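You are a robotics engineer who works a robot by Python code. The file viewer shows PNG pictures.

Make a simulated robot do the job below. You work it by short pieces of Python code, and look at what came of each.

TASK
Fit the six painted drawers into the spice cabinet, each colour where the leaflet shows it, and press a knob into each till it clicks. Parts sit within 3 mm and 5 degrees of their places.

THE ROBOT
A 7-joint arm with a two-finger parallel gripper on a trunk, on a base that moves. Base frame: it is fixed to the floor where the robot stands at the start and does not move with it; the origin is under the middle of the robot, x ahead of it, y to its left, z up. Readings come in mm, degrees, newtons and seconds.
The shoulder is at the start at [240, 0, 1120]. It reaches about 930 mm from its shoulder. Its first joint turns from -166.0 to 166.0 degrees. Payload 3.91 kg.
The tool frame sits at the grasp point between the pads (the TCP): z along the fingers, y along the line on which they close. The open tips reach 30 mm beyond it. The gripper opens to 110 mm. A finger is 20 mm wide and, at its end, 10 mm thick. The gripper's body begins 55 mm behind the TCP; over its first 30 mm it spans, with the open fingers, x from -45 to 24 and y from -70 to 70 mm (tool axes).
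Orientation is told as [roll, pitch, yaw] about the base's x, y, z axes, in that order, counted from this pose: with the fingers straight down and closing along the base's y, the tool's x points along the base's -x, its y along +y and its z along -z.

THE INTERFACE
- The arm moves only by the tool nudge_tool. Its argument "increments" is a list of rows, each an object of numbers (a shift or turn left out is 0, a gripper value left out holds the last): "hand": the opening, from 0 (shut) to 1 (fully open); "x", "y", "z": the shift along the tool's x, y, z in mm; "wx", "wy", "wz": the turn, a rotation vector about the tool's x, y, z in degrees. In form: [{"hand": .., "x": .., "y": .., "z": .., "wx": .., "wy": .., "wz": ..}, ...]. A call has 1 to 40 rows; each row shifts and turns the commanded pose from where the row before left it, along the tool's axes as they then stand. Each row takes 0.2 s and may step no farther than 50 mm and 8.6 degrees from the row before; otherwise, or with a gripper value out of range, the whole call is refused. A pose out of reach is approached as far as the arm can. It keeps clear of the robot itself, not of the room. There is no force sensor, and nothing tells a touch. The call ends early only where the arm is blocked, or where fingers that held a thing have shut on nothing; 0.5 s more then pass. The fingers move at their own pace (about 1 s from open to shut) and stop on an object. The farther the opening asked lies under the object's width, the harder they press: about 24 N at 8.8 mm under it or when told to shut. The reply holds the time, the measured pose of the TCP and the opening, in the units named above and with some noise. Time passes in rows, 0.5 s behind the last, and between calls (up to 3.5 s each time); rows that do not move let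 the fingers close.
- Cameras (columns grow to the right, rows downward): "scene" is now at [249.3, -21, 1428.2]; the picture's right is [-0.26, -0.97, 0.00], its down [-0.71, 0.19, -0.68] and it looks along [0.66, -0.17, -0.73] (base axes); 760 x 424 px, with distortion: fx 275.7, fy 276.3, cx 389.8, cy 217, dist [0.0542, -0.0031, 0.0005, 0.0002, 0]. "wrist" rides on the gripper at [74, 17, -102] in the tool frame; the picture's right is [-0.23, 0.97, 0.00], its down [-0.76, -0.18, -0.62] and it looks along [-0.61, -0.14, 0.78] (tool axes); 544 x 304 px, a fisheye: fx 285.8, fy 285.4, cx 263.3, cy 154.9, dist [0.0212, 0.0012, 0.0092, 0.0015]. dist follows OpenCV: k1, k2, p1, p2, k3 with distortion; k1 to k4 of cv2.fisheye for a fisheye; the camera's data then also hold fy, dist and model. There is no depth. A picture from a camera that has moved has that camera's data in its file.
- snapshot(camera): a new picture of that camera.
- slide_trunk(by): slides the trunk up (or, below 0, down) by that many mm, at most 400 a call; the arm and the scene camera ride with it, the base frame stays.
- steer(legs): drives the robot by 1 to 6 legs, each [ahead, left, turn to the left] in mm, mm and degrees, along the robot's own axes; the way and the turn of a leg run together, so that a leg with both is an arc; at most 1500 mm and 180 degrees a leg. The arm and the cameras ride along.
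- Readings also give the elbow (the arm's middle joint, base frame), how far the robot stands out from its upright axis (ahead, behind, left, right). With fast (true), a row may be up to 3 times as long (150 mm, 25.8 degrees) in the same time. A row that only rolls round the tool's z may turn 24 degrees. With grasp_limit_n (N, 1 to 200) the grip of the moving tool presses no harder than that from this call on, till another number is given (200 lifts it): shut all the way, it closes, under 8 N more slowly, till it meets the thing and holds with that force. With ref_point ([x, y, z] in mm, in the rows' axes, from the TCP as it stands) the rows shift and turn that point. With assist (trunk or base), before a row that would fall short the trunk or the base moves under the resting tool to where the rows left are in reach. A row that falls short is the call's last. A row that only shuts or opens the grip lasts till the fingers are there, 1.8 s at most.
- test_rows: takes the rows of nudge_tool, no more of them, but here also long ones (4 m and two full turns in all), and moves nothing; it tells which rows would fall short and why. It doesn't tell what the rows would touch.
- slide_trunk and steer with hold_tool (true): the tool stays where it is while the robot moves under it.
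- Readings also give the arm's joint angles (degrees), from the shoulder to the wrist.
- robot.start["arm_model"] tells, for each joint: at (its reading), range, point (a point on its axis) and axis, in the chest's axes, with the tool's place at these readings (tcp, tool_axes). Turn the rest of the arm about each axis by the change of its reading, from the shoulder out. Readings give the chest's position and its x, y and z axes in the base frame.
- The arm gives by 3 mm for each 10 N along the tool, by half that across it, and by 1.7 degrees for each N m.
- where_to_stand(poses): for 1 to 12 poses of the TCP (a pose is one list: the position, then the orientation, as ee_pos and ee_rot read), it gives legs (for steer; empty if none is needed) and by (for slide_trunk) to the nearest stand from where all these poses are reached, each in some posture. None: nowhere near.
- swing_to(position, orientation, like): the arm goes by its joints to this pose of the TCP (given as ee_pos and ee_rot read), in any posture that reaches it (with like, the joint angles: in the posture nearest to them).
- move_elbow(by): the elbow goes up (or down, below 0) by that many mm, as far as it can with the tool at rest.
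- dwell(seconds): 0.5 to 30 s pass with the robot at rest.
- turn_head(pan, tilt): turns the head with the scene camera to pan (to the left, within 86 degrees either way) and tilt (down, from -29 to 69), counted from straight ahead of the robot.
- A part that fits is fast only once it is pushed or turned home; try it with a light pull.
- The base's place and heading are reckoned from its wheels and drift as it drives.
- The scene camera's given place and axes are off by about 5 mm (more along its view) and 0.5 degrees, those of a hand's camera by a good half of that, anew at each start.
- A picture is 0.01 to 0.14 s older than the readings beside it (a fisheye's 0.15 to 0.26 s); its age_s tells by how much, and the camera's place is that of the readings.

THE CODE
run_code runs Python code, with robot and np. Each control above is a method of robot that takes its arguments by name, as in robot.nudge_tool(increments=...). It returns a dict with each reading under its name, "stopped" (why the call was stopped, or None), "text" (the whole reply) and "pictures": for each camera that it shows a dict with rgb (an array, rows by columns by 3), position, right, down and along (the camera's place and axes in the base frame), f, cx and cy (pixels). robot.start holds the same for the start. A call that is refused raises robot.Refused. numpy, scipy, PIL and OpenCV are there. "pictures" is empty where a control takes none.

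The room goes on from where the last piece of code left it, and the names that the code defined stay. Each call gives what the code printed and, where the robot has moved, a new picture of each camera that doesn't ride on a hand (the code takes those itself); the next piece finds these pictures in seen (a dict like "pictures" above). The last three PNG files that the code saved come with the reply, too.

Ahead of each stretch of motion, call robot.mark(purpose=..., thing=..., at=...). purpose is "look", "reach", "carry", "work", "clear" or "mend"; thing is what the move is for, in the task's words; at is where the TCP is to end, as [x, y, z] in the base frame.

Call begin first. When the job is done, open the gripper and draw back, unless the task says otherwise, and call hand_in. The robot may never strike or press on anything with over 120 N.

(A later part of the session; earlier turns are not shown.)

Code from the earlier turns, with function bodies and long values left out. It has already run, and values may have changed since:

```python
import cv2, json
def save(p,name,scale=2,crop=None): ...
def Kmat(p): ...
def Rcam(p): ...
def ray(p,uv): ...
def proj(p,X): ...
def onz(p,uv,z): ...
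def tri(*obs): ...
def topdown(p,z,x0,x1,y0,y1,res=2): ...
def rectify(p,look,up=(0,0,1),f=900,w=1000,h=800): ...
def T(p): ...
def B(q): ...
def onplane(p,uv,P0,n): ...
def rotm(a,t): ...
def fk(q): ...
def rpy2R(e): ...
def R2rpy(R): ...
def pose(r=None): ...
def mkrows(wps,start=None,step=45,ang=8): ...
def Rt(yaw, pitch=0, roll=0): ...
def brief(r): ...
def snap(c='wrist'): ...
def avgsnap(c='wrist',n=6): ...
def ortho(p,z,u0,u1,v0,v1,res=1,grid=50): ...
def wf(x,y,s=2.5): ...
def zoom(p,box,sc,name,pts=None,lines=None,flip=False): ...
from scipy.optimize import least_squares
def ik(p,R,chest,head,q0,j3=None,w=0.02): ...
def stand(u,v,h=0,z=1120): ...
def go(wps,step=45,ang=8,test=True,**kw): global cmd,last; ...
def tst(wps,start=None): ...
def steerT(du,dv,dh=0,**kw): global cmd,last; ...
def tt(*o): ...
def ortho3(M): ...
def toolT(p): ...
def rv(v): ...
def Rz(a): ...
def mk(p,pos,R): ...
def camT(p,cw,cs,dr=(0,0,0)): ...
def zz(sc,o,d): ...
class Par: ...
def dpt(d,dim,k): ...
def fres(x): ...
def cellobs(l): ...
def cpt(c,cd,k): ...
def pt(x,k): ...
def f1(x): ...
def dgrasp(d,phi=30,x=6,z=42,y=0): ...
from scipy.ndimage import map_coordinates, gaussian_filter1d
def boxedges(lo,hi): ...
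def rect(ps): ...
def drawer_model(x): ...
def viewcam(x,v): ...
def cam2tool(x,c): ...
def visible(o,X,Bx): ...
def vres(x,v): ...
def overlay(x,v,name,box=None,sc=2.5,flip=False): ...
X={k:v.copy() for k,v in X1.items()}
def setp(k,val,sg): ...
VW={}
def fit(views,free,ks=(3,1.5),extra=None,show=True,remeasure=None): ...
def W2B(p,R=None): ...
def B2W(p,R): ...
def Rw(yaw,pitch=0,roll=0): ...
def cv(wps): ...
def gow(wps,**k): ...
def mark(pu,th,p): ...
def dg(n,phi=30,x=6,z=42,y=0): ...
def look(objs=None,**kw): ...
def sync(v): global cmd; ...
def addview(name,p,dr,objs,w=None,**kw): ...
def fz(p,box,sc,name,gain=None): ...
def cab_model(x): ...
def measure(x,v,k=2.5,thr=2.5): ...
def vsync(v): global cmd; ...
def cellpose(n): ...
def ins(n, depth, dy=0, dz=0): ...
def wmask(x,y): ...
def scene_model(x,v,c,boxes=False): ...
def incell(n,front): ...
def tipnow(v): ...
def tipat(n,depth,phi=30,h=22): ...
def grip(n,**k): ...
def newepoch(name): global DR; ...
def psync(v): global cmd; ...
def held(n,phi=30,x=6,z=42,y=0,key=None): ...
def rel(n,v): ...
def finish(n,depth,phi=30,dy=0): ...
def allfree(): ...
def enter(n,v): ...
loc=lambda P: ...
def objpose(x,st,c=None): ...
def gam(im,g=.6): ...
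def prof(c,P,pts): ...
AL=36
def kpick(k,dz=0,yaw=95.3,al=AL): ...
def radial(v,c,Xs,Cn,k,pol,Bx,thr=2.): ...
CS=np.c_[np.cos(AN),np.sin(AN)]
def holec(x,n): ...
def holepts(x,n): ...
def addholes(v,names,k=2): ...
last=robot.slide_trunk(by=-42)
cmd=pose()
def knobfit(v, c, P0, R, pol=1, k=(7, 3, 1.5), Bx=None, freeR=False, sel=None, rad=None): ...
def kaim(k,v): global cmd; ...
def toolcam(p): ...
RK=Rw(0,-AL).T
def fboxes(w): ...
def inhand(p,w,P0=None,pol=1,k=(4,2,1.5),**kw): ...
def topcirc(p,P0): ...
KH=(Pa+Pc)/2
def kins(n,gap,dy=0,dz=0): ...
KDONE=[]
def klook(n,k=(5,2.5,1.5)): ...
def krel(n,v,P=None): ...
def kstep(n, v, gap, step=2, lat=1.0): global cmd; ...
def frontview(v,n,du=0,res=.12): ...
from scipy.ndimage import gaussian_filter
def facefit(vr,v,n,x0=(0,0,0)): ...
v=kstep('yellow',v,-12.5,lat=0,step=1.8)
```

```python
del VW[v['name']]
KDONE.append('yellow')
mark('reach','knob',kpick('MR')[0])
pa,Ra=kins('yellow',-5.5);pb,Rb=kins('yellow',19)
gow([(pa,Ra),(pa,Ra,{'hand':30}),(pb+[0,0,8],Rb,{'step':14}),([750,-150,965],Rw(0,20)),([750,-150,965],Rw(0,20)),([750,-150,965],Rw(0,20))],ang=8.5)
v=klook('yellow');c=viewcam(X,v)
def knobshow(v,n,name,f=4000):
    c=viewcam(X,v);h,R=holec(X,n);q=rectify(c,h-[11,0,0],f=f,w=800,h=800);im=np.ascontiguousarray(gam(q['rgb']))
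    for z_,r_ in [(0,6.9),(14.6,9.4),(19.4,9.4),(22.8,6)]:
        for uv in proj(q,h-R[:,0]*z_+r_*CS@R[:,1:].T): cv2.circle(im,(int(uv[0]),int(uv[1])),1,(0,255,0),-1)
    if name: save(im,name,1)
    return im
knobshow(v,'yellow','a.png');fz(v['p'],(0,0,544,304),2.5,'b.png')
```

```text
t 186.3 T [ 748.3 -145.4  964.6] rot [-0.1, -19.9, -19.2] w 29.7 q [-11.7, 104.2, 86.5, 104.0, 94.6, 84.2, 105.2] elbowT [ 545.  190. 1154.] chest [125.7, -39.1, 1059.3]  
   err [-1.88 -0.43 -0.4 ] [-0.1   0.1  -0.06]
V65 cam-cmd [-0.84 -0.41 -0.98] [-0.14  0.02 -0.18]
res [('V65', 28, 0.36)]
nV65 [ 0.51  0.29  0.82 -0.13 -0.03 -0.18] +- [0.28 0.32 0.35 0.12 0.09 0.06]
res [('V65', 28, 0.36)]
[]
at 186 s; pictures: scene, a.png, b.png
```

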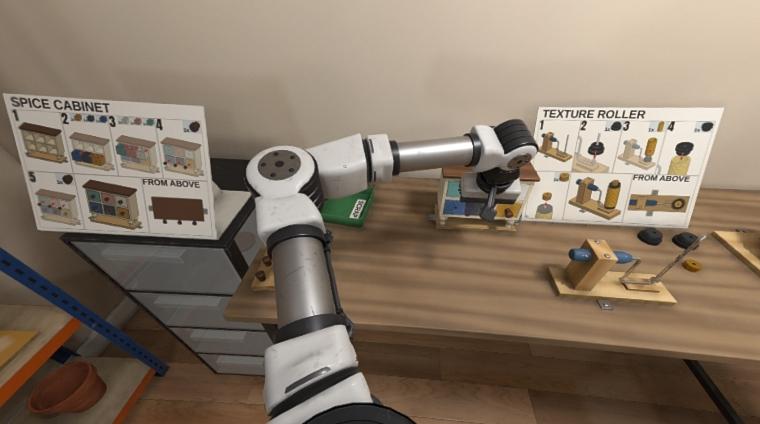

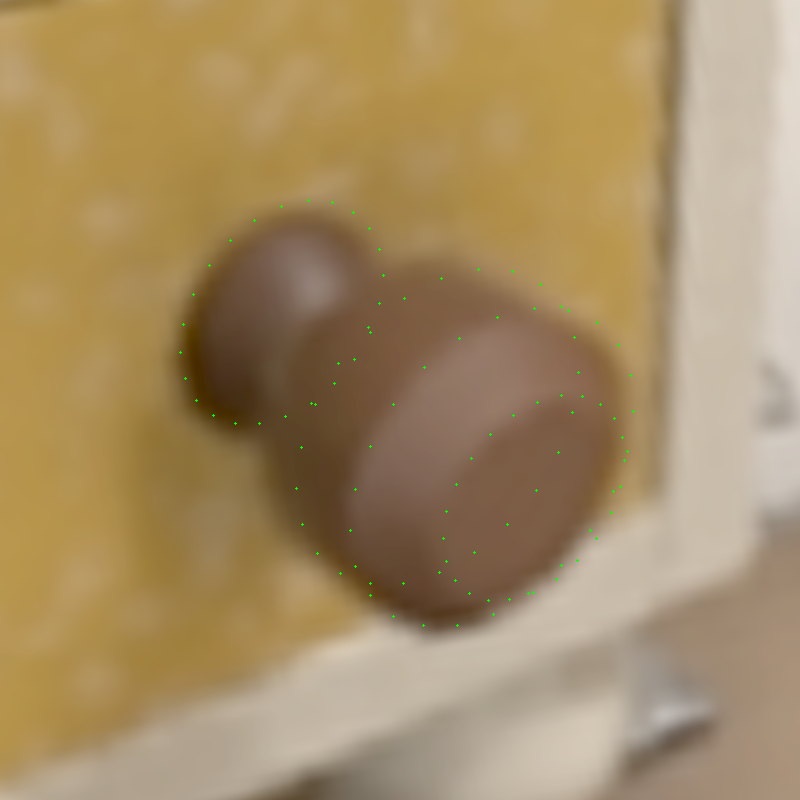

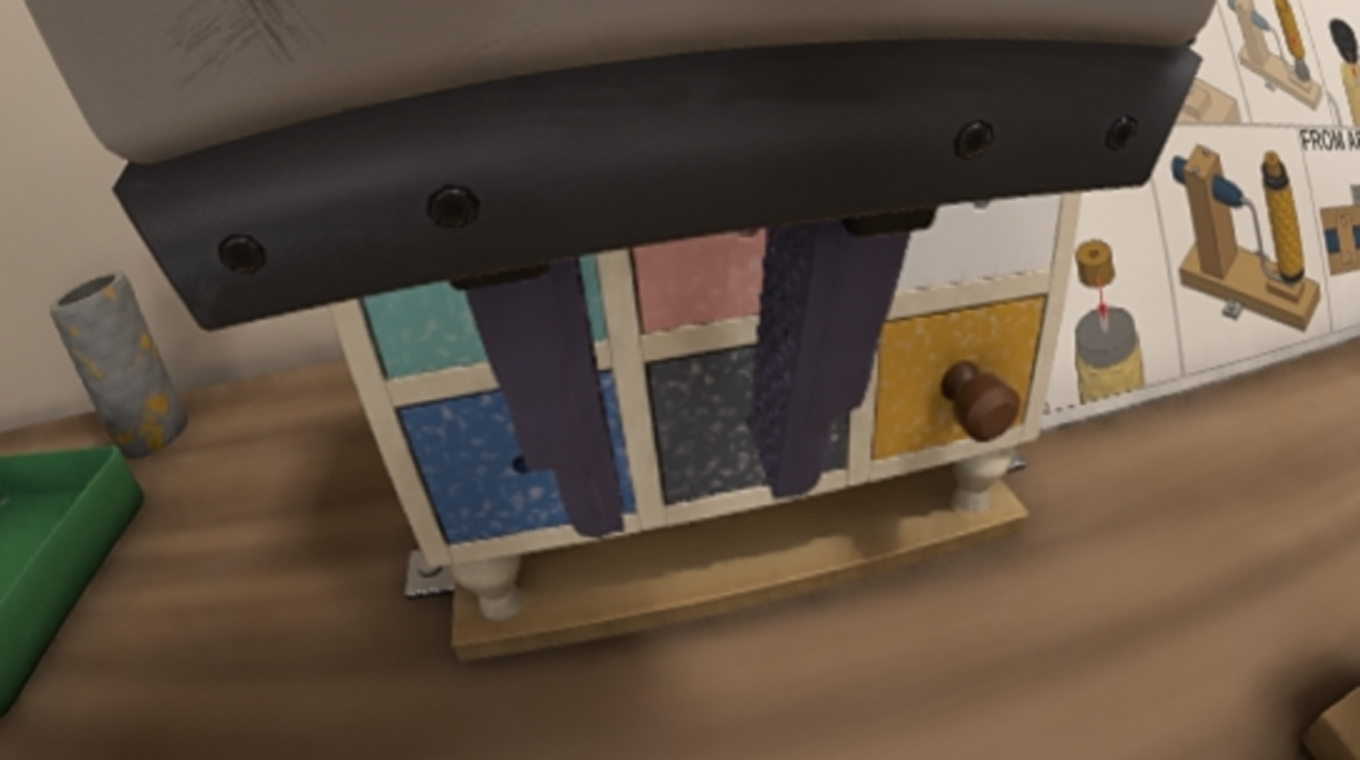

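```python
import io,contextlib
_klook=klook
def klook(n,k=(5,2.5,1.5)):
    with contextlib.redirect_stdout(io.StringIO()): v=_klook(n,k)
    print(v['name'],X['n'+v['name']],len(v['M']),list(v['H']),np.median(np.abs(vres(X,v))).round(2));return v
def kins(n,gap,dy=-.5,dz=-.2):
    t,Rc=holec(X,n);R=Rc@Rw(0,90-AL);return t+Rc@np.array([-17-gap,dy,dz])-R@KH,R
def kfetch(k,n,via):
    global KH
    p1,R1=kpick(k,32);mark('reach','knob',kpick(k)[0])
    gow(via+[([680,140,975],Rw(55,-5)),(p1+[3,-7,10],R1),(p1,R1,{'step':7}),(p1,R1),(p1,R1)],ang=8.5)
    v=look(['cab']);off=kaim(k,v)
    p1,R1=kpick(k);p1=p1-off
    gow([(p1+[0,0,18],R1),(p1,R1,{'step':7}),(p1,R1)])
    Ka=avgsnap(n=4);Pa,ra,_=inhand(Ka,30,freeR=True);topcirc(Ka,Pa)
    assert abs(Pa[1]+.25)<1.1 and abs(Pa[0])<2
    gow([(p1,R1,{'hand':0})]);assert 16.5<last['grip_width']<19.5
    KH=np.array([Pa[0],-.24,Pa[2]])
    mark('carry','knob for the %s drawer'%n,kins(n,-3)[0])
    p2,R2=kins(n,15)
    gow([(p1+[0,0,14],R1,{'step':7}),(p1+[0,0,45],R1,{'step':20}),([670,130,p2[2]/2+510],Rw(48,10)),(p2+[-25,80,15],Rw(5,50)),(p2+[-2,11,1],R2),(p2,R2,{'step':6}),(p2,R2),(p2,R2)],ang=8.5)
    v=klook(n);tc=topcirc(v['p'],KH);inhand(v['p'],18.8,KH,rad=9.5,k=(2,1.5),pol=0)
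    KH=KH+RK[:,0]*tc[0];krel(n,v);overlay(X,v,'a.png',flip=True)
    save(gam(np.hstack([q['rgb'][80:170,215:315][::-1,::-1] for q in (Ka,v['p'])]),.5),'b.png',7)
    return v
v=kfetch('MR','dark',[])
```

```text
t 190.0 T [629.1 307.3 924.2] rot [-0.4, 36.4, 76.0] w 29.7 q [-70.7, 85.1, 81.1, 91.7, 58.5, 93.2, 79.4] elbowT [ 258.  399. 1033.] chest [125.7, -39.0, 1059.3]  
   err [-1.73 -0.94 -0.4 ] [-0.36 -0.36  0.11]
V66 cam-cmd [-1.19  0.64 -1.17] [-0.34 -0.35  0.02]
MR [634.52 293.23 874.4 ] r 9.4 24 0.14
t 191.2 T [629.3 309.7 892.5] rot [-0.4, 36.4, 75.9] w 29.7 q [-71.2, 82.7, 83.3, 91.9, 61.0, 91.7, 81.1] elbowT [ 259.  396. 1023.] chest [125.8, -38.9, 1059.3]  
   err [-0.42  0.21 -0.63] [-0.37 -0.36  0.01]
in hand [-0.56  0.32 22.1 ] r 9.28 22 0.26
  top circle [0.14 0.05 5.96] 24 0.15
t 192.2 T [629.5 309.7 892.5] rot [0.4, 36.3, 76.3] w 17.7 q [-70.9, 82.8, 83.4, 91.6, 60.9, 92.0, 80.8] elbowT [ 256.  396. 1020.] chest [125.8, -39.0, 1059.3]  
   err [-0.23  0.28 -0.63] [-0.33  0.29 -0.06]
t 197.3 T [ 750.6 -171.7  930.1] rot [-0.2, -54.0, -18.8] w 17.7 q [-8.2, 106.4, 101.2, 120.7, 136.1, 80.2, 75.0] elbowT [ 550.  170. 1153.] chest [125.8, -38.9, 1059.8]  
   err [-1.73  0.14  0.81] [-0.12 -0.    0.04]
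V67 [-1.03  1.52 -0.6   0.16  0.03  0.08] 22 ['blue'] 0.45
  top circle [-0.53  0.14  6.01] 23 0.29
in hand [-0.13 -0.13 22.41] r 9.5 13 0.34
dark gap, dy, dz [15.58 -0.49 -0.62] angles [-0.03  0.39  0.16]
at 197 s; pictures: scene, a.png, b.png
```

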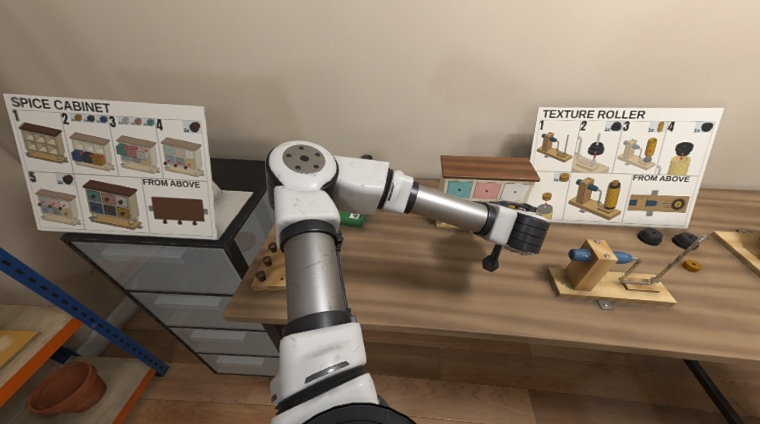

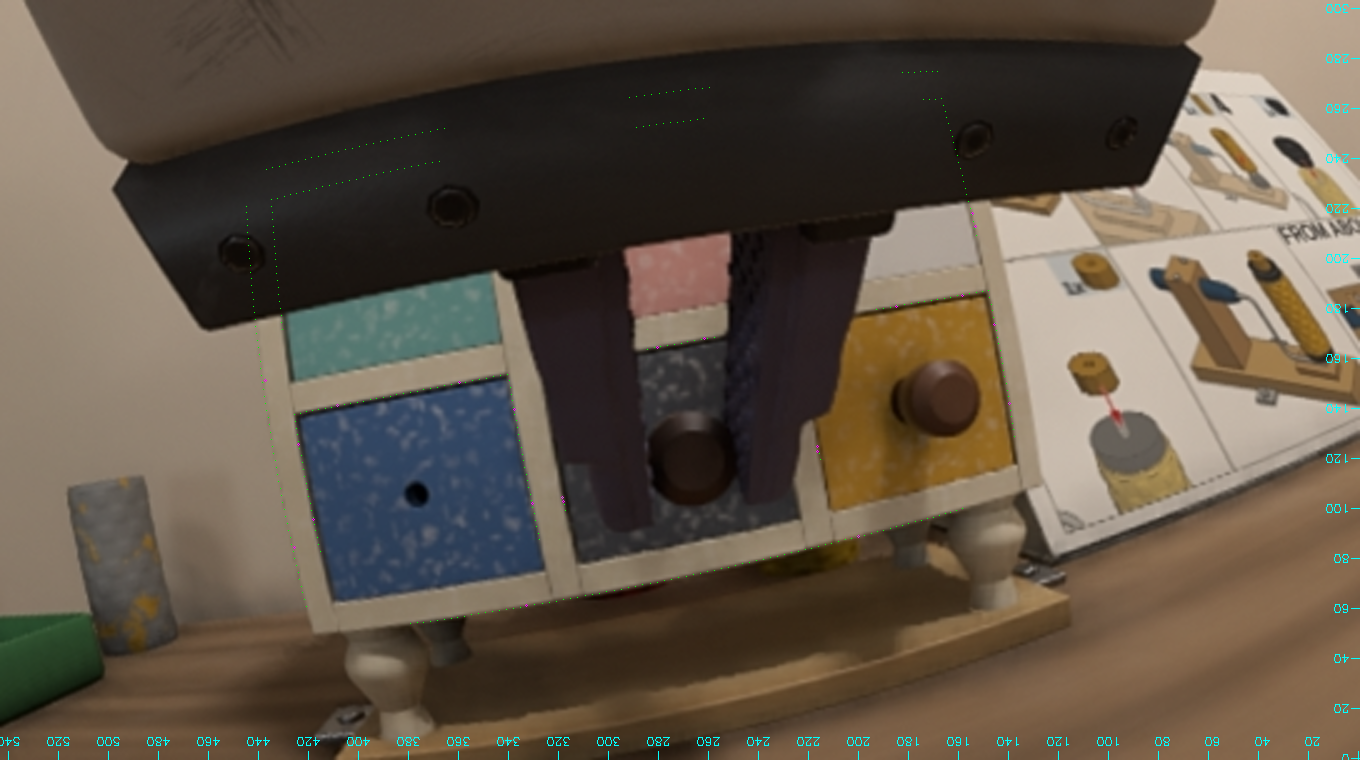

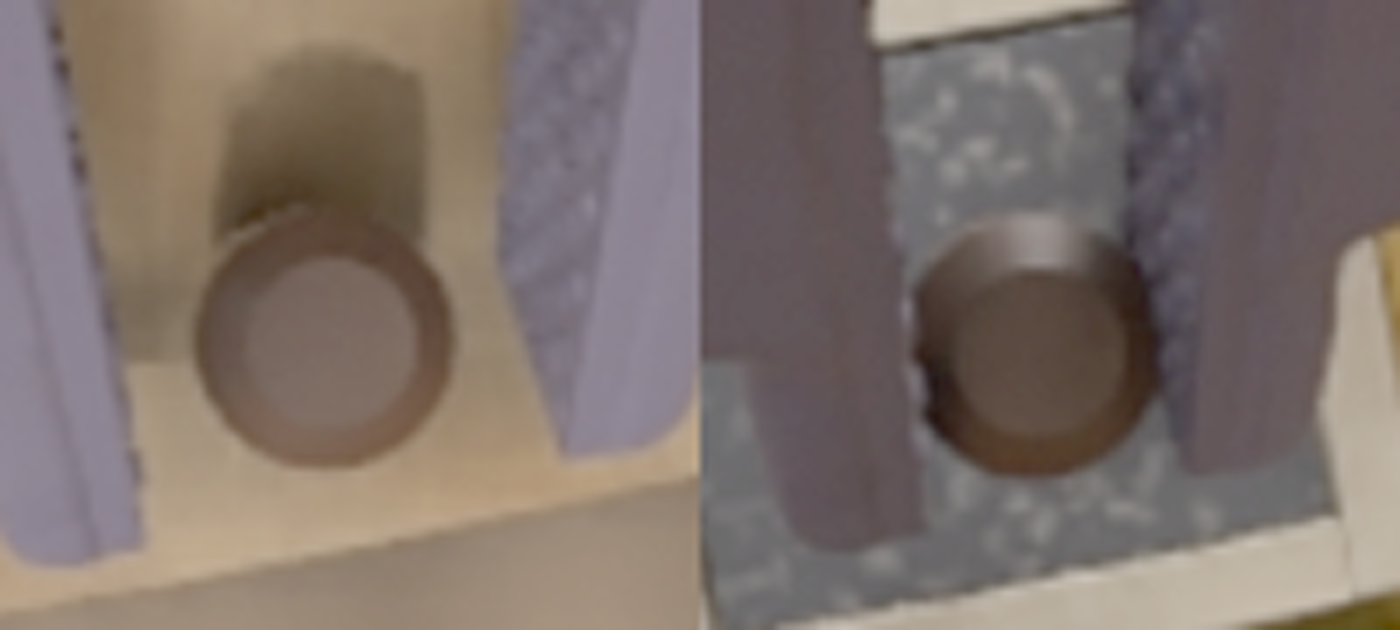

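```python
def kstep(n,v,gap,step=2,lat=1.,rest=1):
    global cmd
    t,R=cam2tool(X,viewcam(X,v));c0=B2W(*cmd);Pp=KH-26*RK[:,2];d=(t+R@Pp)-(c0[0]+c0[1]@Pp);d[0]=0
    cmd=(W2B(c0[0]+lat*d)[0],cmd[1])
    gow([(*kins(n,gap),{'step':step})]+[kins(n,gap)]*rest)
    v=klook(n);v['e']=krel(n,v);v['tc']=topcirc(v['p'],KH);return v
def kenter(n,v):
    v0=v=kstep(n,v,11,lat=.8)
    v=kstep(n,v,5,lat=.5)
    print('face',facefit(v0,v,n));return v0,v
v0,v=kenter('dark',v)
```

```text
t 198.2 T [ 754.1 -171.5  930.5] rot [-0.1, -53.8, -19.0] w 17.7 q [-8.2, 106.3, 101.3, 120.0, 136.1, 79.7, 75.4] elbowT [ 550.  170. 1153.] chest [125.8, -39.0, 1059.8]  
   err [-2.29  0.27  0.68] [-0.06  0.2  -0.08]
V68 [-1.29  1.23  0.12  0.1   0.04  0.1 ] 22 ['blue'] 0.41
dark gap, dy, dz [13.27 -0.46 -0.37] angles [-0.05  0.25  0.08]
  top circle [0.02 0.18 5.99] 22 0.14
t 199.3 T [ 759.3 -171.3  930.8] rot [-0.1, -53.8, -19.0] w 17.7 q [-8.1, 106.3, 101.4, 119.0, 136.0, 79.1, 76.0] elbowT [ 549.  171. 1158.] chest [125.7, -38.9, 1059.8]  
   err [-3.04  0.37  0.98] [-0.06  0.2  -0.08]
V69 [-0.73 -0.75 -0.2   0.09 -0.04  0.01] 24 ['blue'] 0.41
dark gap, dy, dz [ 6.56 -0.65 -0.52] angles [-0.01  0.39  0.03]
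  top circle [0.04 0.17 5.99] 22 0.2
face (array([-0.12, -0.27,  0.06]), np.int64(784), np.float64(0.99))
at 199 s; pictures: scene
```

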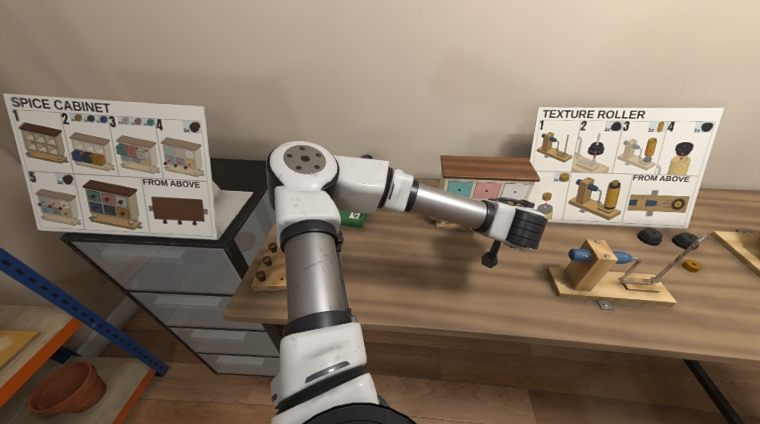

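```python
mark('work','knob in the dark drawer',kins('dark',-1)[0])
v=kstep('dark',v,-2,lat=0,step=2.4)
assert v['e'][0]<4.8
v=kstep('dark',v,-8.5,lat=0,step=2.2)
```

```text
t 200.2 T [ 763.6 -171.8  931.3] rot [-0.1, -53.5, -18.8] w 17.7 q [-8.1, 105.6, 101.0, 118.3, 136.0, 79.1, 77.0] elbowT [ 550.  171. 1152.] chest [126.2, -37.6, 1060.9]  
   err [-5.73 -0.19  1.48] [-0.07  0.5   0.12]
V70 [-0.78 -0.18 -0.4   0.11 -0.01  0.05] 24 ['blue'] 0.3
dark gap, dy, dz [ 3.45 -0.62 -0.59] angles [-0.01  0.58  0.16]
  top circle [0.03 0.14 6.02] 22 0.16
t 201.1 T [ 769.3 -172.3  931.1] rot [-0.1, -53.3, -18.9] w 17.7 q [-8.1, 105.5, 101.1, 117.3, 135.7, 78.3, 77.8] elbowT [ 551.  169. 1149.] chest [125.9, -37.5, 1060.9]  
   err [-6.52 -0.78  1.28] [-0.07  0.7   0.02]
V71 [ 0.12  0.18 -1.22  0.11 -0.04  0.03] 22 ['blue'] 0.34
dark gap, dy, dz [-1.25 -0.8  -0.62] angles [ 0.01  0.81 -0.02]
  top circle [-0.01  0.11  6.02] 23 0.27
at 201 s; pictures: scene
```

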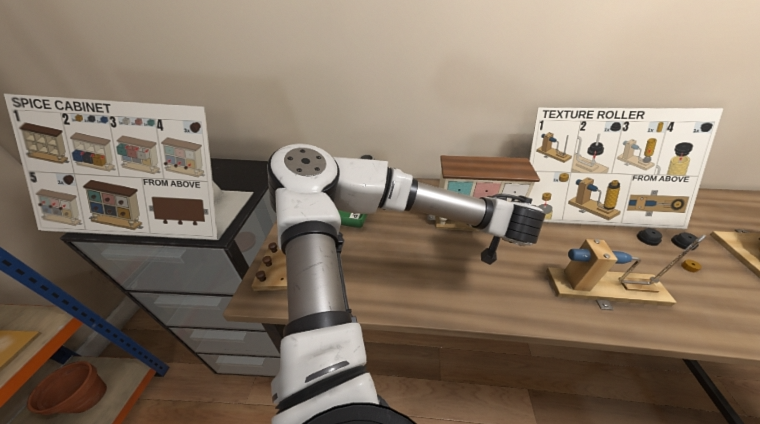

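```python
def kcheck(n,v0,v,o):
    home=v['e'][0]
    v=kstep(n,v,home+3-o,lat=0,step=4);f_=facefit(v0,v,n,(home-v['e'][0],.1,.3));print('pulled',round(v['e'][0]-home,1),'face',f_)
    assert abs(f_[0][0]+v['e'][0]-home)<1.2,'knob came loose'
    v=kstep(n,v,home-4.5-o,lat=0,step=3);print('face',facefit(v0,v,n));return v
v=kcheck('dark',v0,v,1.5)
```

```text
t 202.0 T [ 765.7 -170.4  929.7] rot [-0.3, -54.0, -18.7] w 17.7 q [-8.2, 105.6, 101.2, 118.2, 136.5, 78.8, 76.9] elbowT [ 550.  168. 1152.] chest [127.4, -39.4, 1062.0]  
   err [-1.42  1.21 -0.12] [-0.18 -0.    0.06]
V72 [ 1.79  0.08 -0.7   0.15  0.04  0.08] 24 ['blue'] 0.36
dark gap, dy, dz [-1.61 -0.43 -0.56] angles [-0.08  0.24  0.04]
  top circle [-0.05  0.05  6.02] 22 0.21
pulled -0.4 face (array([-0.46,  0.02,  0.  ]), np.int64(728), np.float64(0.98))
t 202.9 T [ 768.8 -170.6  930. ] rot [0.0, -53.6, -18.8] w 17.7 q [-8.0, 105.6, 101.2, 117.4, 135.9, 78.5, 77.5] elbowT [ 553.  168. 1149.] chest [126.1, -39.6, 1061.0]  
   err [-5.78  0.96  0.18] [-0.01  0.4   0.2 ]
V73 [ 1.03 -0.31  0.16  0.   -0.08  0.05] 22 ['blue'] 0.43
dark gap, dy, dz [-1.89 -0.3  -0.57] angles [0.07 0.45 0.11]
  top circle [-0.08  0.04  6.03] 23 0.31
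face (array([-0.05,  0.16,  0.02]), np.int64(720), np.float64(0.98))
at 203 s; pictures: scene
```

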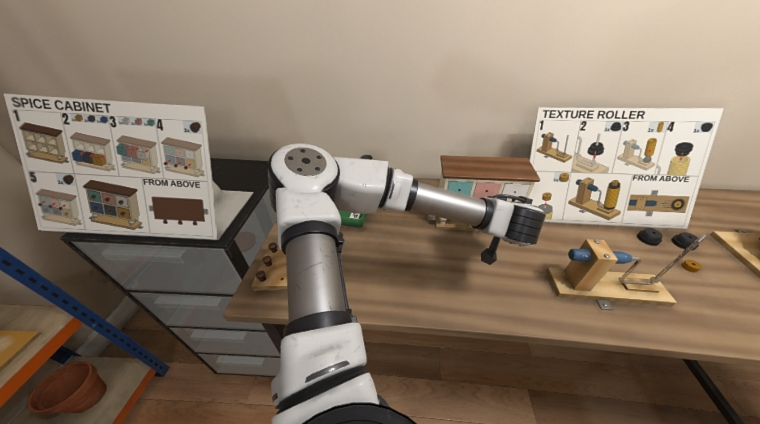

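```python
def krelease(n,v,o,extra=[]):
    if n not in KDONE: KDONE.append(n)
    pa,Ra=kins(n,v['e'][0]-o-.5);pb,Rb=kins(n,20)
    return [(pa,Ra),(pa,Ra,{'hand':30}),(pb+[0,0,5],Rb,{'step':13})]
mark('reach','knob of the yellow drawer',kins('yellow',-2)[0])
wp=krelease('dark',v,1.5)
gow(wp+[(kins('yellow',20)[0]+[0,8,4],kins('yellow',20)[1]),(*kins('yellow',19),{'step':5}),kins('yellow',19)])
v=klook('yellow');e=krel('yellow',v);o=e[0]-19
v0=v=kstep('yellow',v,-2-o,step=8)
Pa,ra,_=inhand(v['p'],30,freeR=True);fz(v['p'],(190,60,400,200),6,'a.png')
```

```text
t 205.2 T [ 748.8 -236.9  930.6] rot [0.1, -54.0, -19.0] w 29.7 q [2.5, 105.1, 101.7, 113.7, 134.6, 84.1, 73.9] elbowT [ 571.  108. 1148.] chest [126.5, -37.4, 1061.4]  
   err [-0.45  0.64  0.73] [0.06 0.   0.08]
V74 [-0.3  -0.98 -1.45  0.11  0.    0.02] 26 ['blue', 'green'] 0.43
yellow gap, dy, dz [19.01  0.19 -0.35] angles [0.11 0.15 0.2 ]
t 206.4 T [ 769.9 -237.4  931.2] rot [0.1, -54.0, -19.0] w 29.7 q [2.7, 104.8, 102.1, 110.3, 134.6, 81.7, 76.1] elbowT [ 571.  108. 1146.] chest [126.5, -37.5, 1061.4]  
   err [-0.34 -0.13  1.33] [0.06 0.   0.08]
V75 [ 0.22  0.77  1.16  0.05 -0.02  0.18] 26 ['blue', 'green'] 0.39
yellow gap, dy, dz [-2.19 -0.12  0.38] angles [ 0.14 -0.03  0.14]
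  top circle [-1.    0.15  6.04] 22 0.12
in hand [ 0.7  -0.15 23.01] r 9.54 21 0.27
at 206 s; pictures: scene, a.png
```

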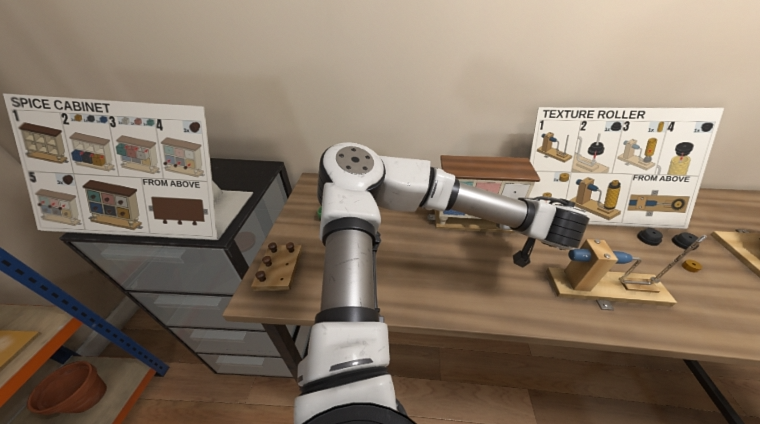

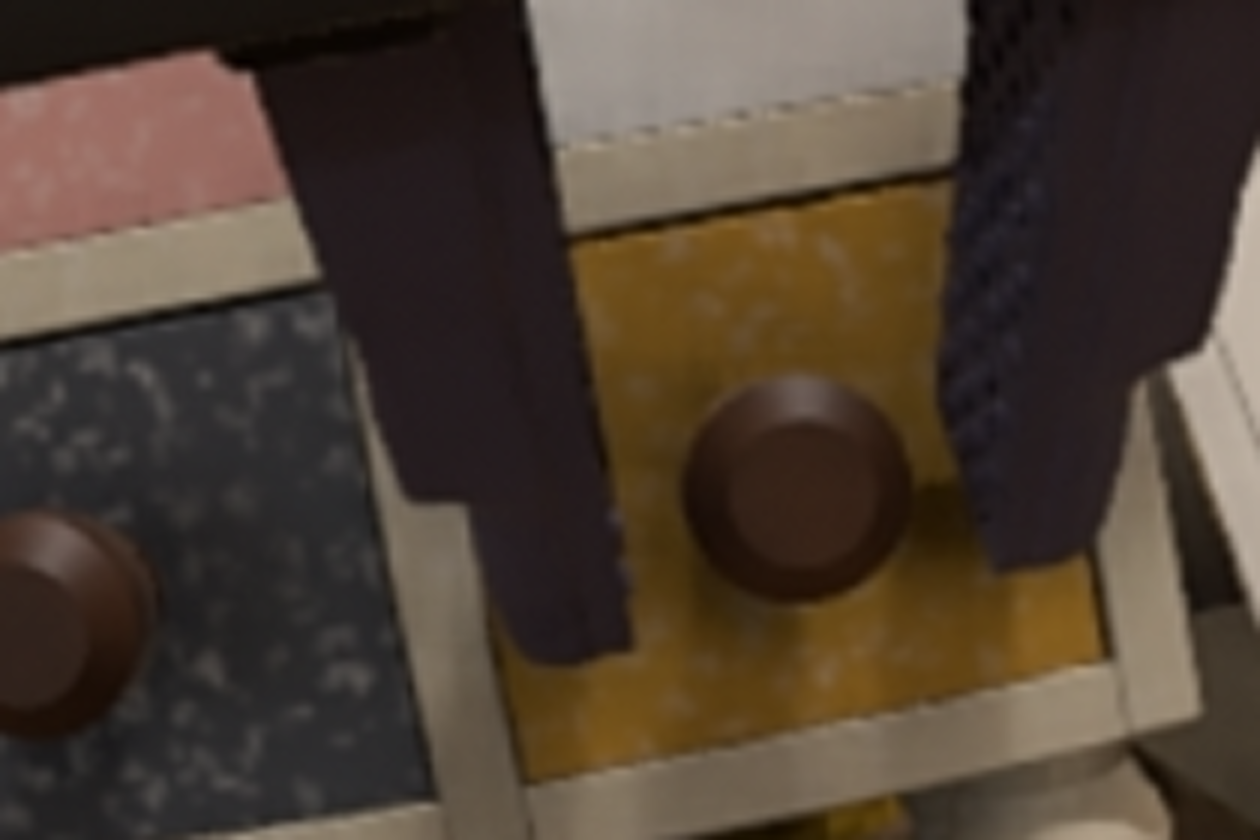

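```python
mark('work','knob of the yellow drawer',kins('yellow',0)[0])
gow([(*kins('yellow',-2),{'hand':0})])
v=kstep('yellow',v,.3,lat=0,step=1.2,rest=2);print(facefit(v0,v,'yellow',(-1,0,0)))
```

```text
t 207.2 T [ 769.7 -237.5  931. ] rot [-0.4, -54.0, -18.5] w 17.8 q [2.6, 104.7, 102.1, 110.4, 134.8, 81.5, 75.8] elbowT [ 572.  110. 1145.] chest [126.5, -37.5, 1061.4]  
   err [-0.62 -0.24  1.13] [-0.24 -0.    0.18]
t 208.1 T [ 765.6 -238.6  930.8] rot [-0.4, -54.0, -18.5] w 17.8 q [2.6, 104.8, 102.1, 110.7, 134.7, 81.9, 75.6] elbowT [ 568.  107. 1146.] chest [126.5, -37.5, 1061.4]  
   err [-2.41 -1.25  0.93] [-0.24 -0.    0.18]
V76 [ 0.86 -0.26 -0.53  0.06  0.02  0.06] 28 ['blue', 'green'] 0.33
yellow gap, dy, dz [ 0.99 -1.06 -0.34] angles [-0.14 -0.02  0.1 ]
  top circle [-0.22  0.05  6.04] 23 0.2
(array([-2.82, -0.92, -0.02]), np.int64(1045), np.float64(0.92))
at 208 s; pictures: scene
```

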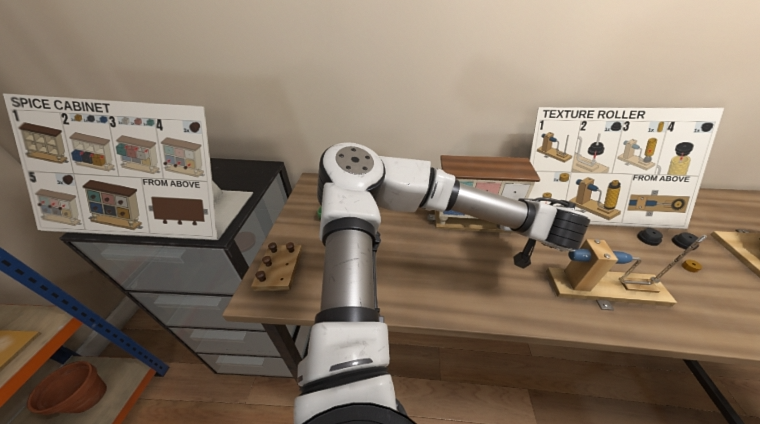

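```python
v=kstep('yellow',v,-5.5,lat=.5,step=2,rest=2);print(facefit(v0,v,'yellow'))
wp=krelease('yellow',v,.3)
v=kfetch('BR','blue',wp+[([738,-170,960],Rw(3,42))])
```

```text
t 209.2 T [ 769.7 -237.7  931.5] rot [-0.2, -53.6, -18.5] w 17.8 q [2.5, 104.8, 102.0, 110.2, 134.2, 81.4, 76.2] elbowT [ 568.  111. 1145.] chest [126.2, -37.3, 1061.4]  
   err [-4.05 -0.47  1.63] [-0.13  0.4   0.34]
V77 [0.84 0.39 0.15 0.06 0.02 0.11] 28 ['blue', 'green'] 0.37
yellow gap, dy, dz [-1.79 -0.18 -0.14] angles [-0.07  0.4   0.2 ]
  top circle [-0.22  0.02  6.05] 22 0.16
(array([-0.06, -0.  ,  0.25]), np.int64(1155), np.float64(0.91))
t 214.7 T [671.3 313.1 924.3] rot [-0.3, 36.4, 76.0] w 29.8 q [-63.6, 84.0, 78.7, 83.0, 61.0, 95.5, 80.2] elbowT [ 306.  391. 1029.] chest [126.8, -39.6, 1059.0]  
   err [-1.27  0.65 -0.3 ] [-0.37 -0.28  0.06]
V78 cam-cmd [ 0.13  1.1  -1.19] [-0.39 -0.28 -0.03]
BR [677.52 295.93 874.4 ] r 9.41 24 0.17
t 215.8 T [669.2 312.3 892.7] rot [-0.3, 36.4, 75.9] w 29.8 q [-64.2, 81.5, 80.7, 83.9, 63.2, 93.7, 81.5] elbowT [ 301.  391. 1012.] chest [126.9, -39.5, 1059.0]  
   err [-2.21  0.16 -0.4 ] [-0.37 -0.28 -0.04]
in hand [-1.43  0.   21.46] r 9.15 20 0.2
  top circle [0.05 0.08 5.87] 24 0.25
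t 216.6 T [669.4 312.3 892.6] rot [0.3, 36.2, 76.2] w 17.9 q [-63.9, 81.7, 80.7, 83.5, 63.1, 94.0, 81.3] elbowT [ 303.  392. 1012.] chest [126.9, -39.5, 1059.0]  
   err [-1.99  0.13 -0.5 ] [-0.22  0.22 -0.1 ]
t 221.7 T [ 751.2 -106.8  928.1] rot [-0.2, -54.1, -18.5] w 17.9 q [-20.0, 102.4, 98.3, 126.3, 140.2, 78.8, 80.7] elbowT [ 521.  240. 1134.] chest [126.6, -37.9, 1060.7]  
   err [-0.27 -0.59 -0.17] [-0.12 -0.1   0.34]
V79 [-0.92 -0.27 -0.86  0.11  0.01 -0.05] 20 [] 0.59
  top circle [-0.26  0.31  5.97] 23 0.19
in hand [-1.29 -0.07 21.57] r 9.49 14 0.24
blue gap, dy, dz [15.31 -0.44 -1.16] angles [-0.11  0.02  0.28]
at 222 s; pictures: scene, a.png, b.png
```

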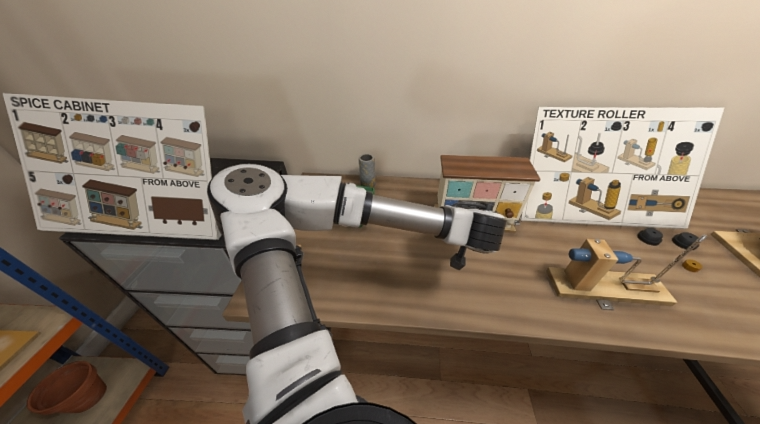

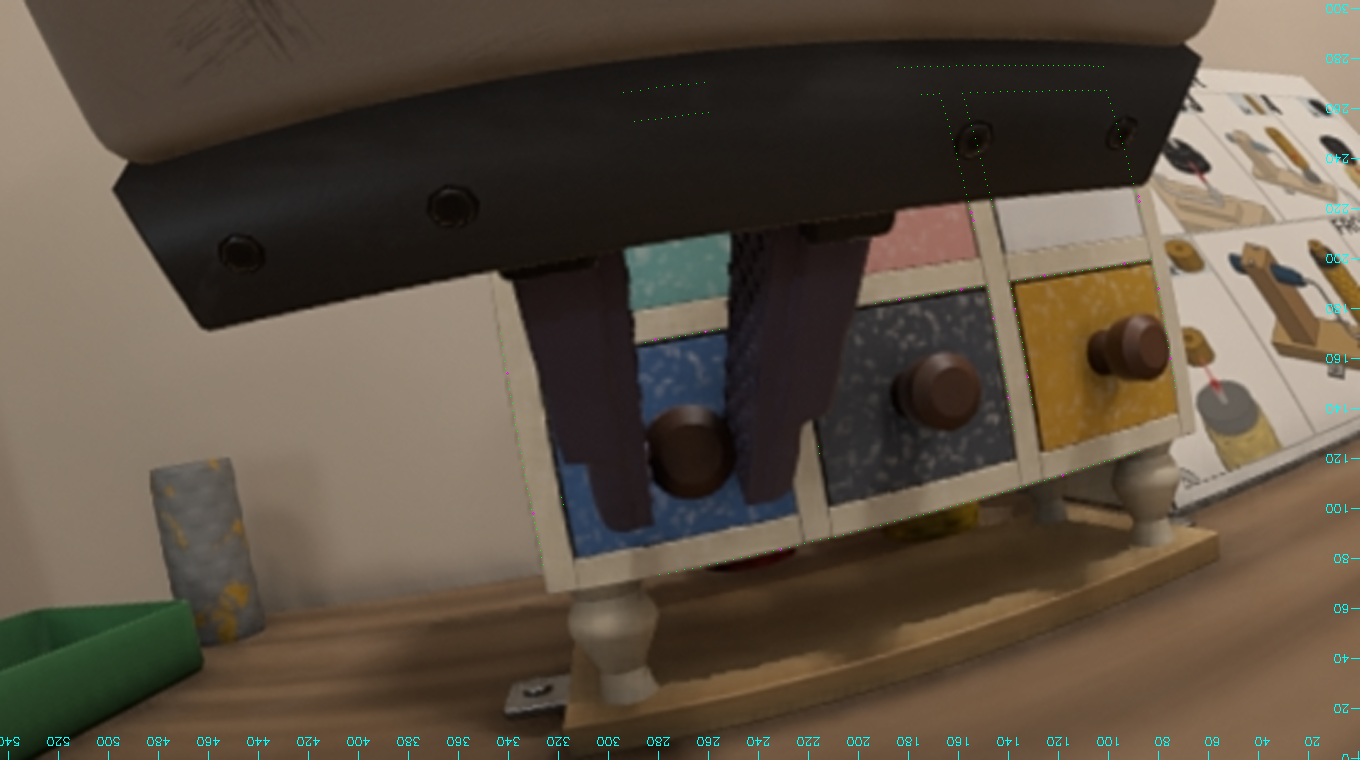

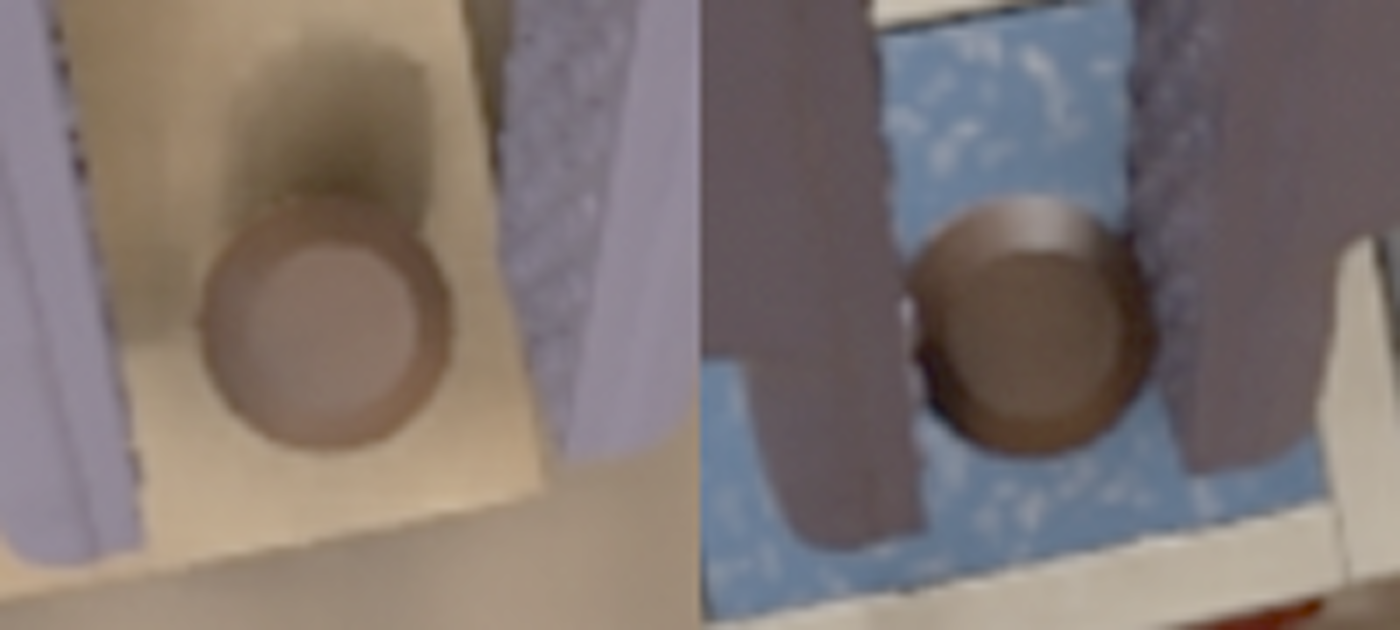

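```python
_sm=scene_model
def scene_model(x,v,c,boxes=False):
    if not boxes or v['p']['model']!='fisheye': return _sm(x,v,c,boxes)
    E,Bx=_sm(x,v,c,True);t,R=Bx[-1][:2];w=v['w']/2+.5
    return E,Bx[:-6]+[(t,R,np.array(lo),np.array(hi)) for lo,hi in [((-9.5,w-.3,-55),(10,w+11,30.5)),((-9.5,-w-11,-55),(10,-w+.3,30.5)),((-9.5,w,-55),(10,w+15,2)),((-9.5,-w-15,-55),(10,-w,2)),((-12,w,-60),(12,w+16,-43)),((-12,-w-16,-60),(12,-w,-43))]]
KH[1]=-.05
del VW[v['name']];v=klook('blue');krel('blue',v);overlay(X,v,'a.png',(130,60,370,200),6,flip=True)
def kenter(n,v):
    v0=v=kstep(n,v,11,lat=.8,rest=2)
    v=kstep(n,v,5,lat=.6,rest=2)
    print('face',facefit(v0,v,n));return v0,v
v0,v=kenter('blue',v)
```

```text
V80 [-0.47 -0.7  -0.78  0.14  0.01 -0.06] 24 [] 0.32
blue gap, dy, dz [14.86 -0.67 -1.16] angles [-0.12  0.05  0.28]
t 222.8 T [ 754.7 -104.7  930.2] rot [-0.3, -54.1, -18.5] w 17.9 q [-20.1, 101.9, 97.7, 125.7, 140.0, 78.8, 81.7] elbowT [ 521.  239. 1131.] chest [127.3, -37.9, 1058.6]  
   err [-0.78  1.65  1.67] [-0.17 -0.1   0.26]
V81 [-0.05 -0.42 -0.18  0.12  0.11  0.01] 24 [] 0.31
blue gap, dy, dz [11.77 -1.1   0.57] angles [-0.16  0.04  0.2 ]
  top circle [0.01 0.09 5.97] 23 0.19
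t 224.1 T [ 759.9 -106.4  929.4] rot [-0.1, -54.2, -18.5] w 17.9 q [-20.0, 101.8, 97.9, 124.7, 140.1, 78.2, 82.1] elbowT [ 520.  241. 1131.] chest [126.9, -37.8, 1058.7]  
   err [-1.58 -0.18  0.87] [-0.05 -0.2   0.42]
V82 [ 0.47 -0.6  -0.2   0.1   0.13  0.07] 26 [] 0.48
blue gap, dy, dz [ 5.74 -0.27  0.25] angles [-0.14 -0.09  0.37]
  top circle [0.27 0.03 5.97] 23 0.17
face (array([ 0.04, -0.2 ,  0.  ]), np.int64(1131), np.float64(0.98))
at 224 s; pictures: scene, a.png
```

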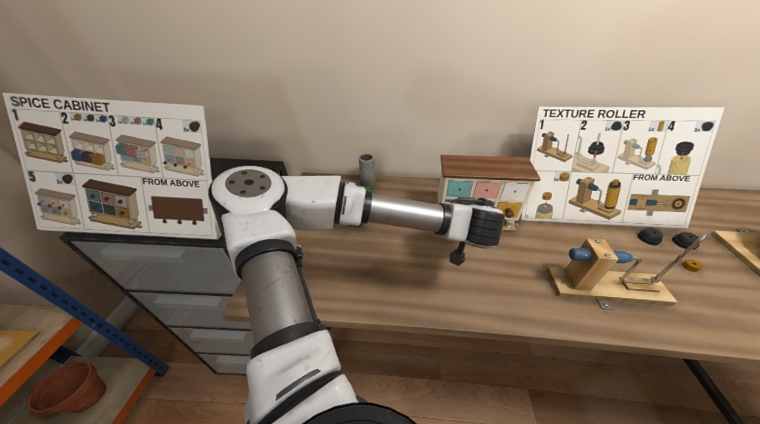

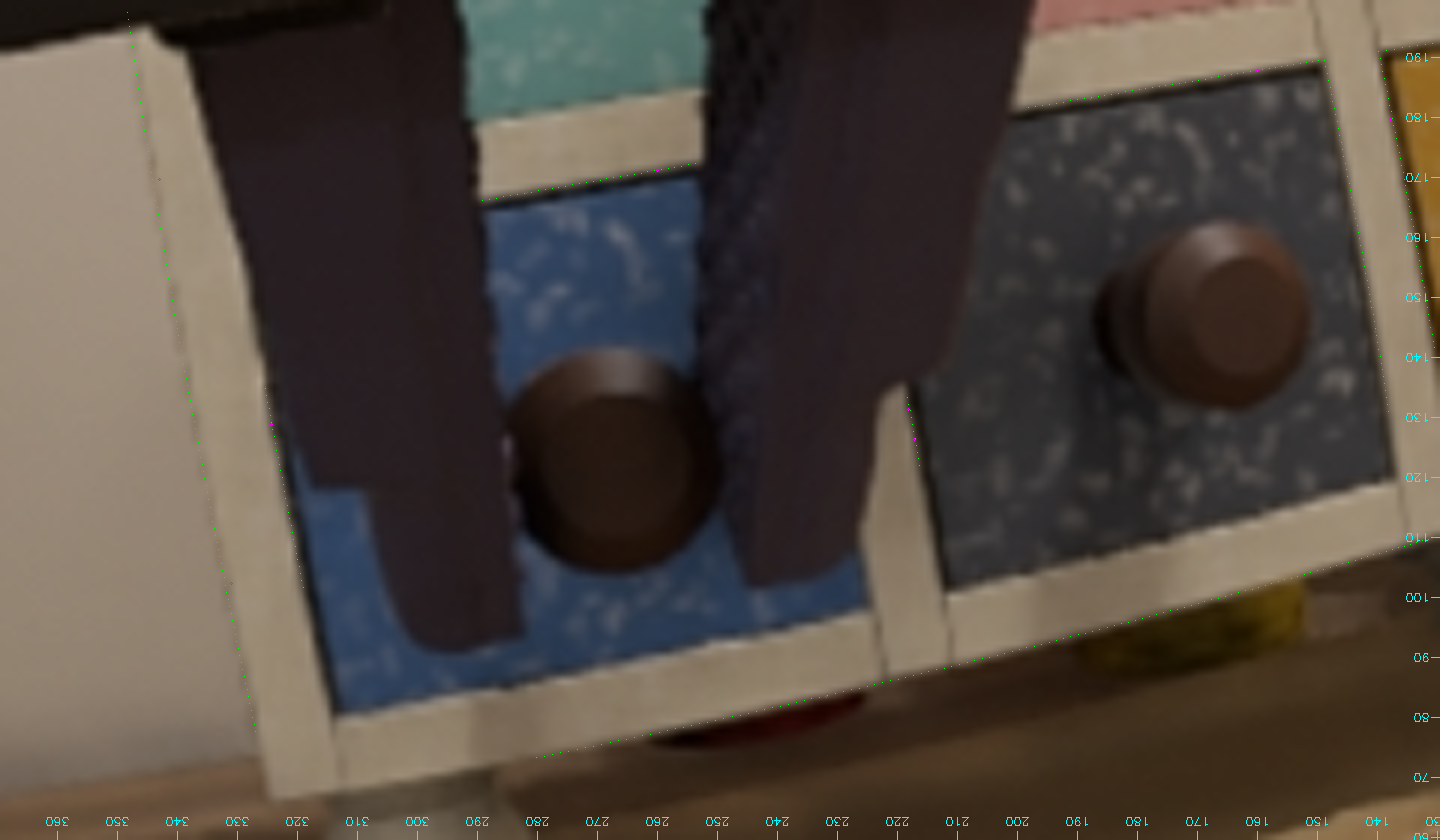

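```python
def kpress(n,v):
    o=v['e'][0]-5;assert o<2.5
    mark('work','knob in the %s drawer'%n,kins(n,-1)[0])
    v=kstep(n,v,-o,lat=.7,step=2.4,rest=1);assert v['e'][0]<4.8
    v=kstep(n,v,-7.8-o,lat=0,step=2.2,rest=2);print('give',v['e'][0]+7.8);return v,o
v,o=kpress('blue',v)
```

```text
t 225.0 T [ 762.3 -105.5  929.5] rot [-0.1, -54.0, -18.5] w 17.9 q [-19.7, 101.8, 97.9, 124.1, 139.8, 78.0, 82.4] elbowT [ 520.  235. 1127.] chest [125.7, -38.7, 1059.5]  
   err [-4.88  0.62  0.97] [-0.06 -0.    0.42]
V83 [-1.27 -1.24  0.38  0.04  0.1   0.01] 24 [] 0.42
blue gap, dy, dz [ 3.44 -0.31  0.23] angles [-0.07  0.1   0.41]
  top circle [0.27 0.04 5.99] 23 0.19
t 226.3 T [ 768.5 -105.4  929.4] rot [0.1, -53.7, -18.7] w 17.9 q [-19.4, 101.8, 97.9, 122.7, 139.2, 77.2, 83.3] elbowT [ 524.  233. 1126.] chest [125.6, -38.6, 1059.4]  
   err [-6.45  0.63  0.87] [0.05 0.3  0.38]
V84 [-0.6  -0.92  0.19  0.08  0.11 -0.02] 24 [] 0.48
blue gap, dy, dz [-2.84 -0.57 -0.16] angles [-0.02  0.46  0.41]
  top circle [-0.17 -0.29  6.05] 22 0.17
give 4.962389562381815
at 226 s; pictures: scene
```

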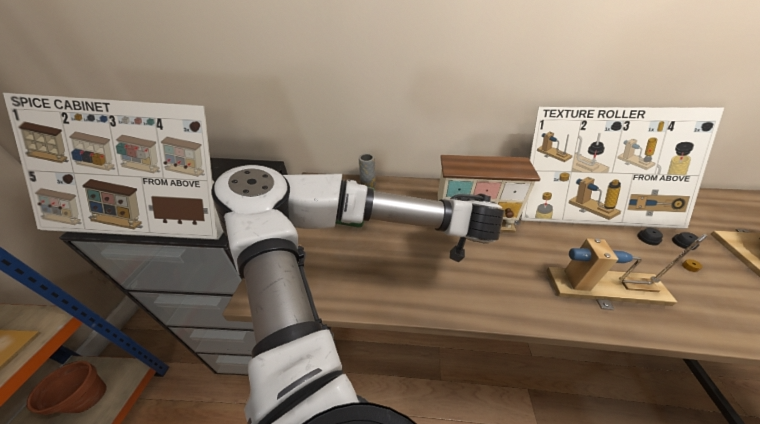

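```python
def kcheck(n,v0,v,o):
    home=v['e'][0]
    v=kstep(n,v,home+2.8-o,lat=0,step=4,rest=3);f_=facefit(v0,v,n,(home-v['e'][0],.1,.3));print('pulled',round(v['e'][0]-home,1),'face',f_);vp=v
    v=kstep(n,v,home-4-o,lat=0,step=2.5,rest=2);print('face',facefit(v0,v,n))
    save(np.hstack([frontview(vp,n),frontview(v,n)]),'c.png',1);return v
v=kcheck('blue',v0,v,o)
```

```text
t 227.4 T [ 765.9 -105.3  930. ] rot [-0.2, -54.0, -18.6] w 17.9 q [-19.7, 101.8, 98.1, 123.5, 140.0, 77.4, 82.6] elbowT [ 523.  238. 1128.] chest [126.1, -39.5, 1058.9]  
   err [-1.29  0.87  1.47] [-0.12 -0.    0.24]
V85 [-0.58  0.09 -0.04  0.08  0.18  0.  ] 24 [] 0.28
blue gap, dy, dz [-1.27 -0.62 -0.1 ] angles [-0.13 -0.06  0.36]
  top circle [-0.2  -0.36  6.03] 23 0.25
pulled 1.6 face (array([-1.76, -0.32,  0.05]), np.int64(1141), np.float64(0.96))
t 228.5 T [ 767.9 -105.4  930.3] rot [0.0, -53.7, -18.6] w 17.9 q [-19.5, 101.9, 98.0, 122.9, 139.4, 77.2, 83.0] elbowT [ 524.  236. 1129.] chest [126.0, -38.5, 1060.5]  
   err [-6.12  0.63  1.77] [-0.01  0.3   0.4 ]
V86 [-0.97 -0.09 -0.42  0.13  0.14  0.04] 24 [] 0.52
blue gap, dy, dz [-2.93 -0.17 -0.13] angles [-0.04  0.32  0.46]
  top circle [-0.22 -0.33  6.06] 22 0.13
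face (array([-0.04,  0.14,  0.08]), np.int64(1115), np.float64(0.97))
at 229 s; pictures: scene, c.png
```

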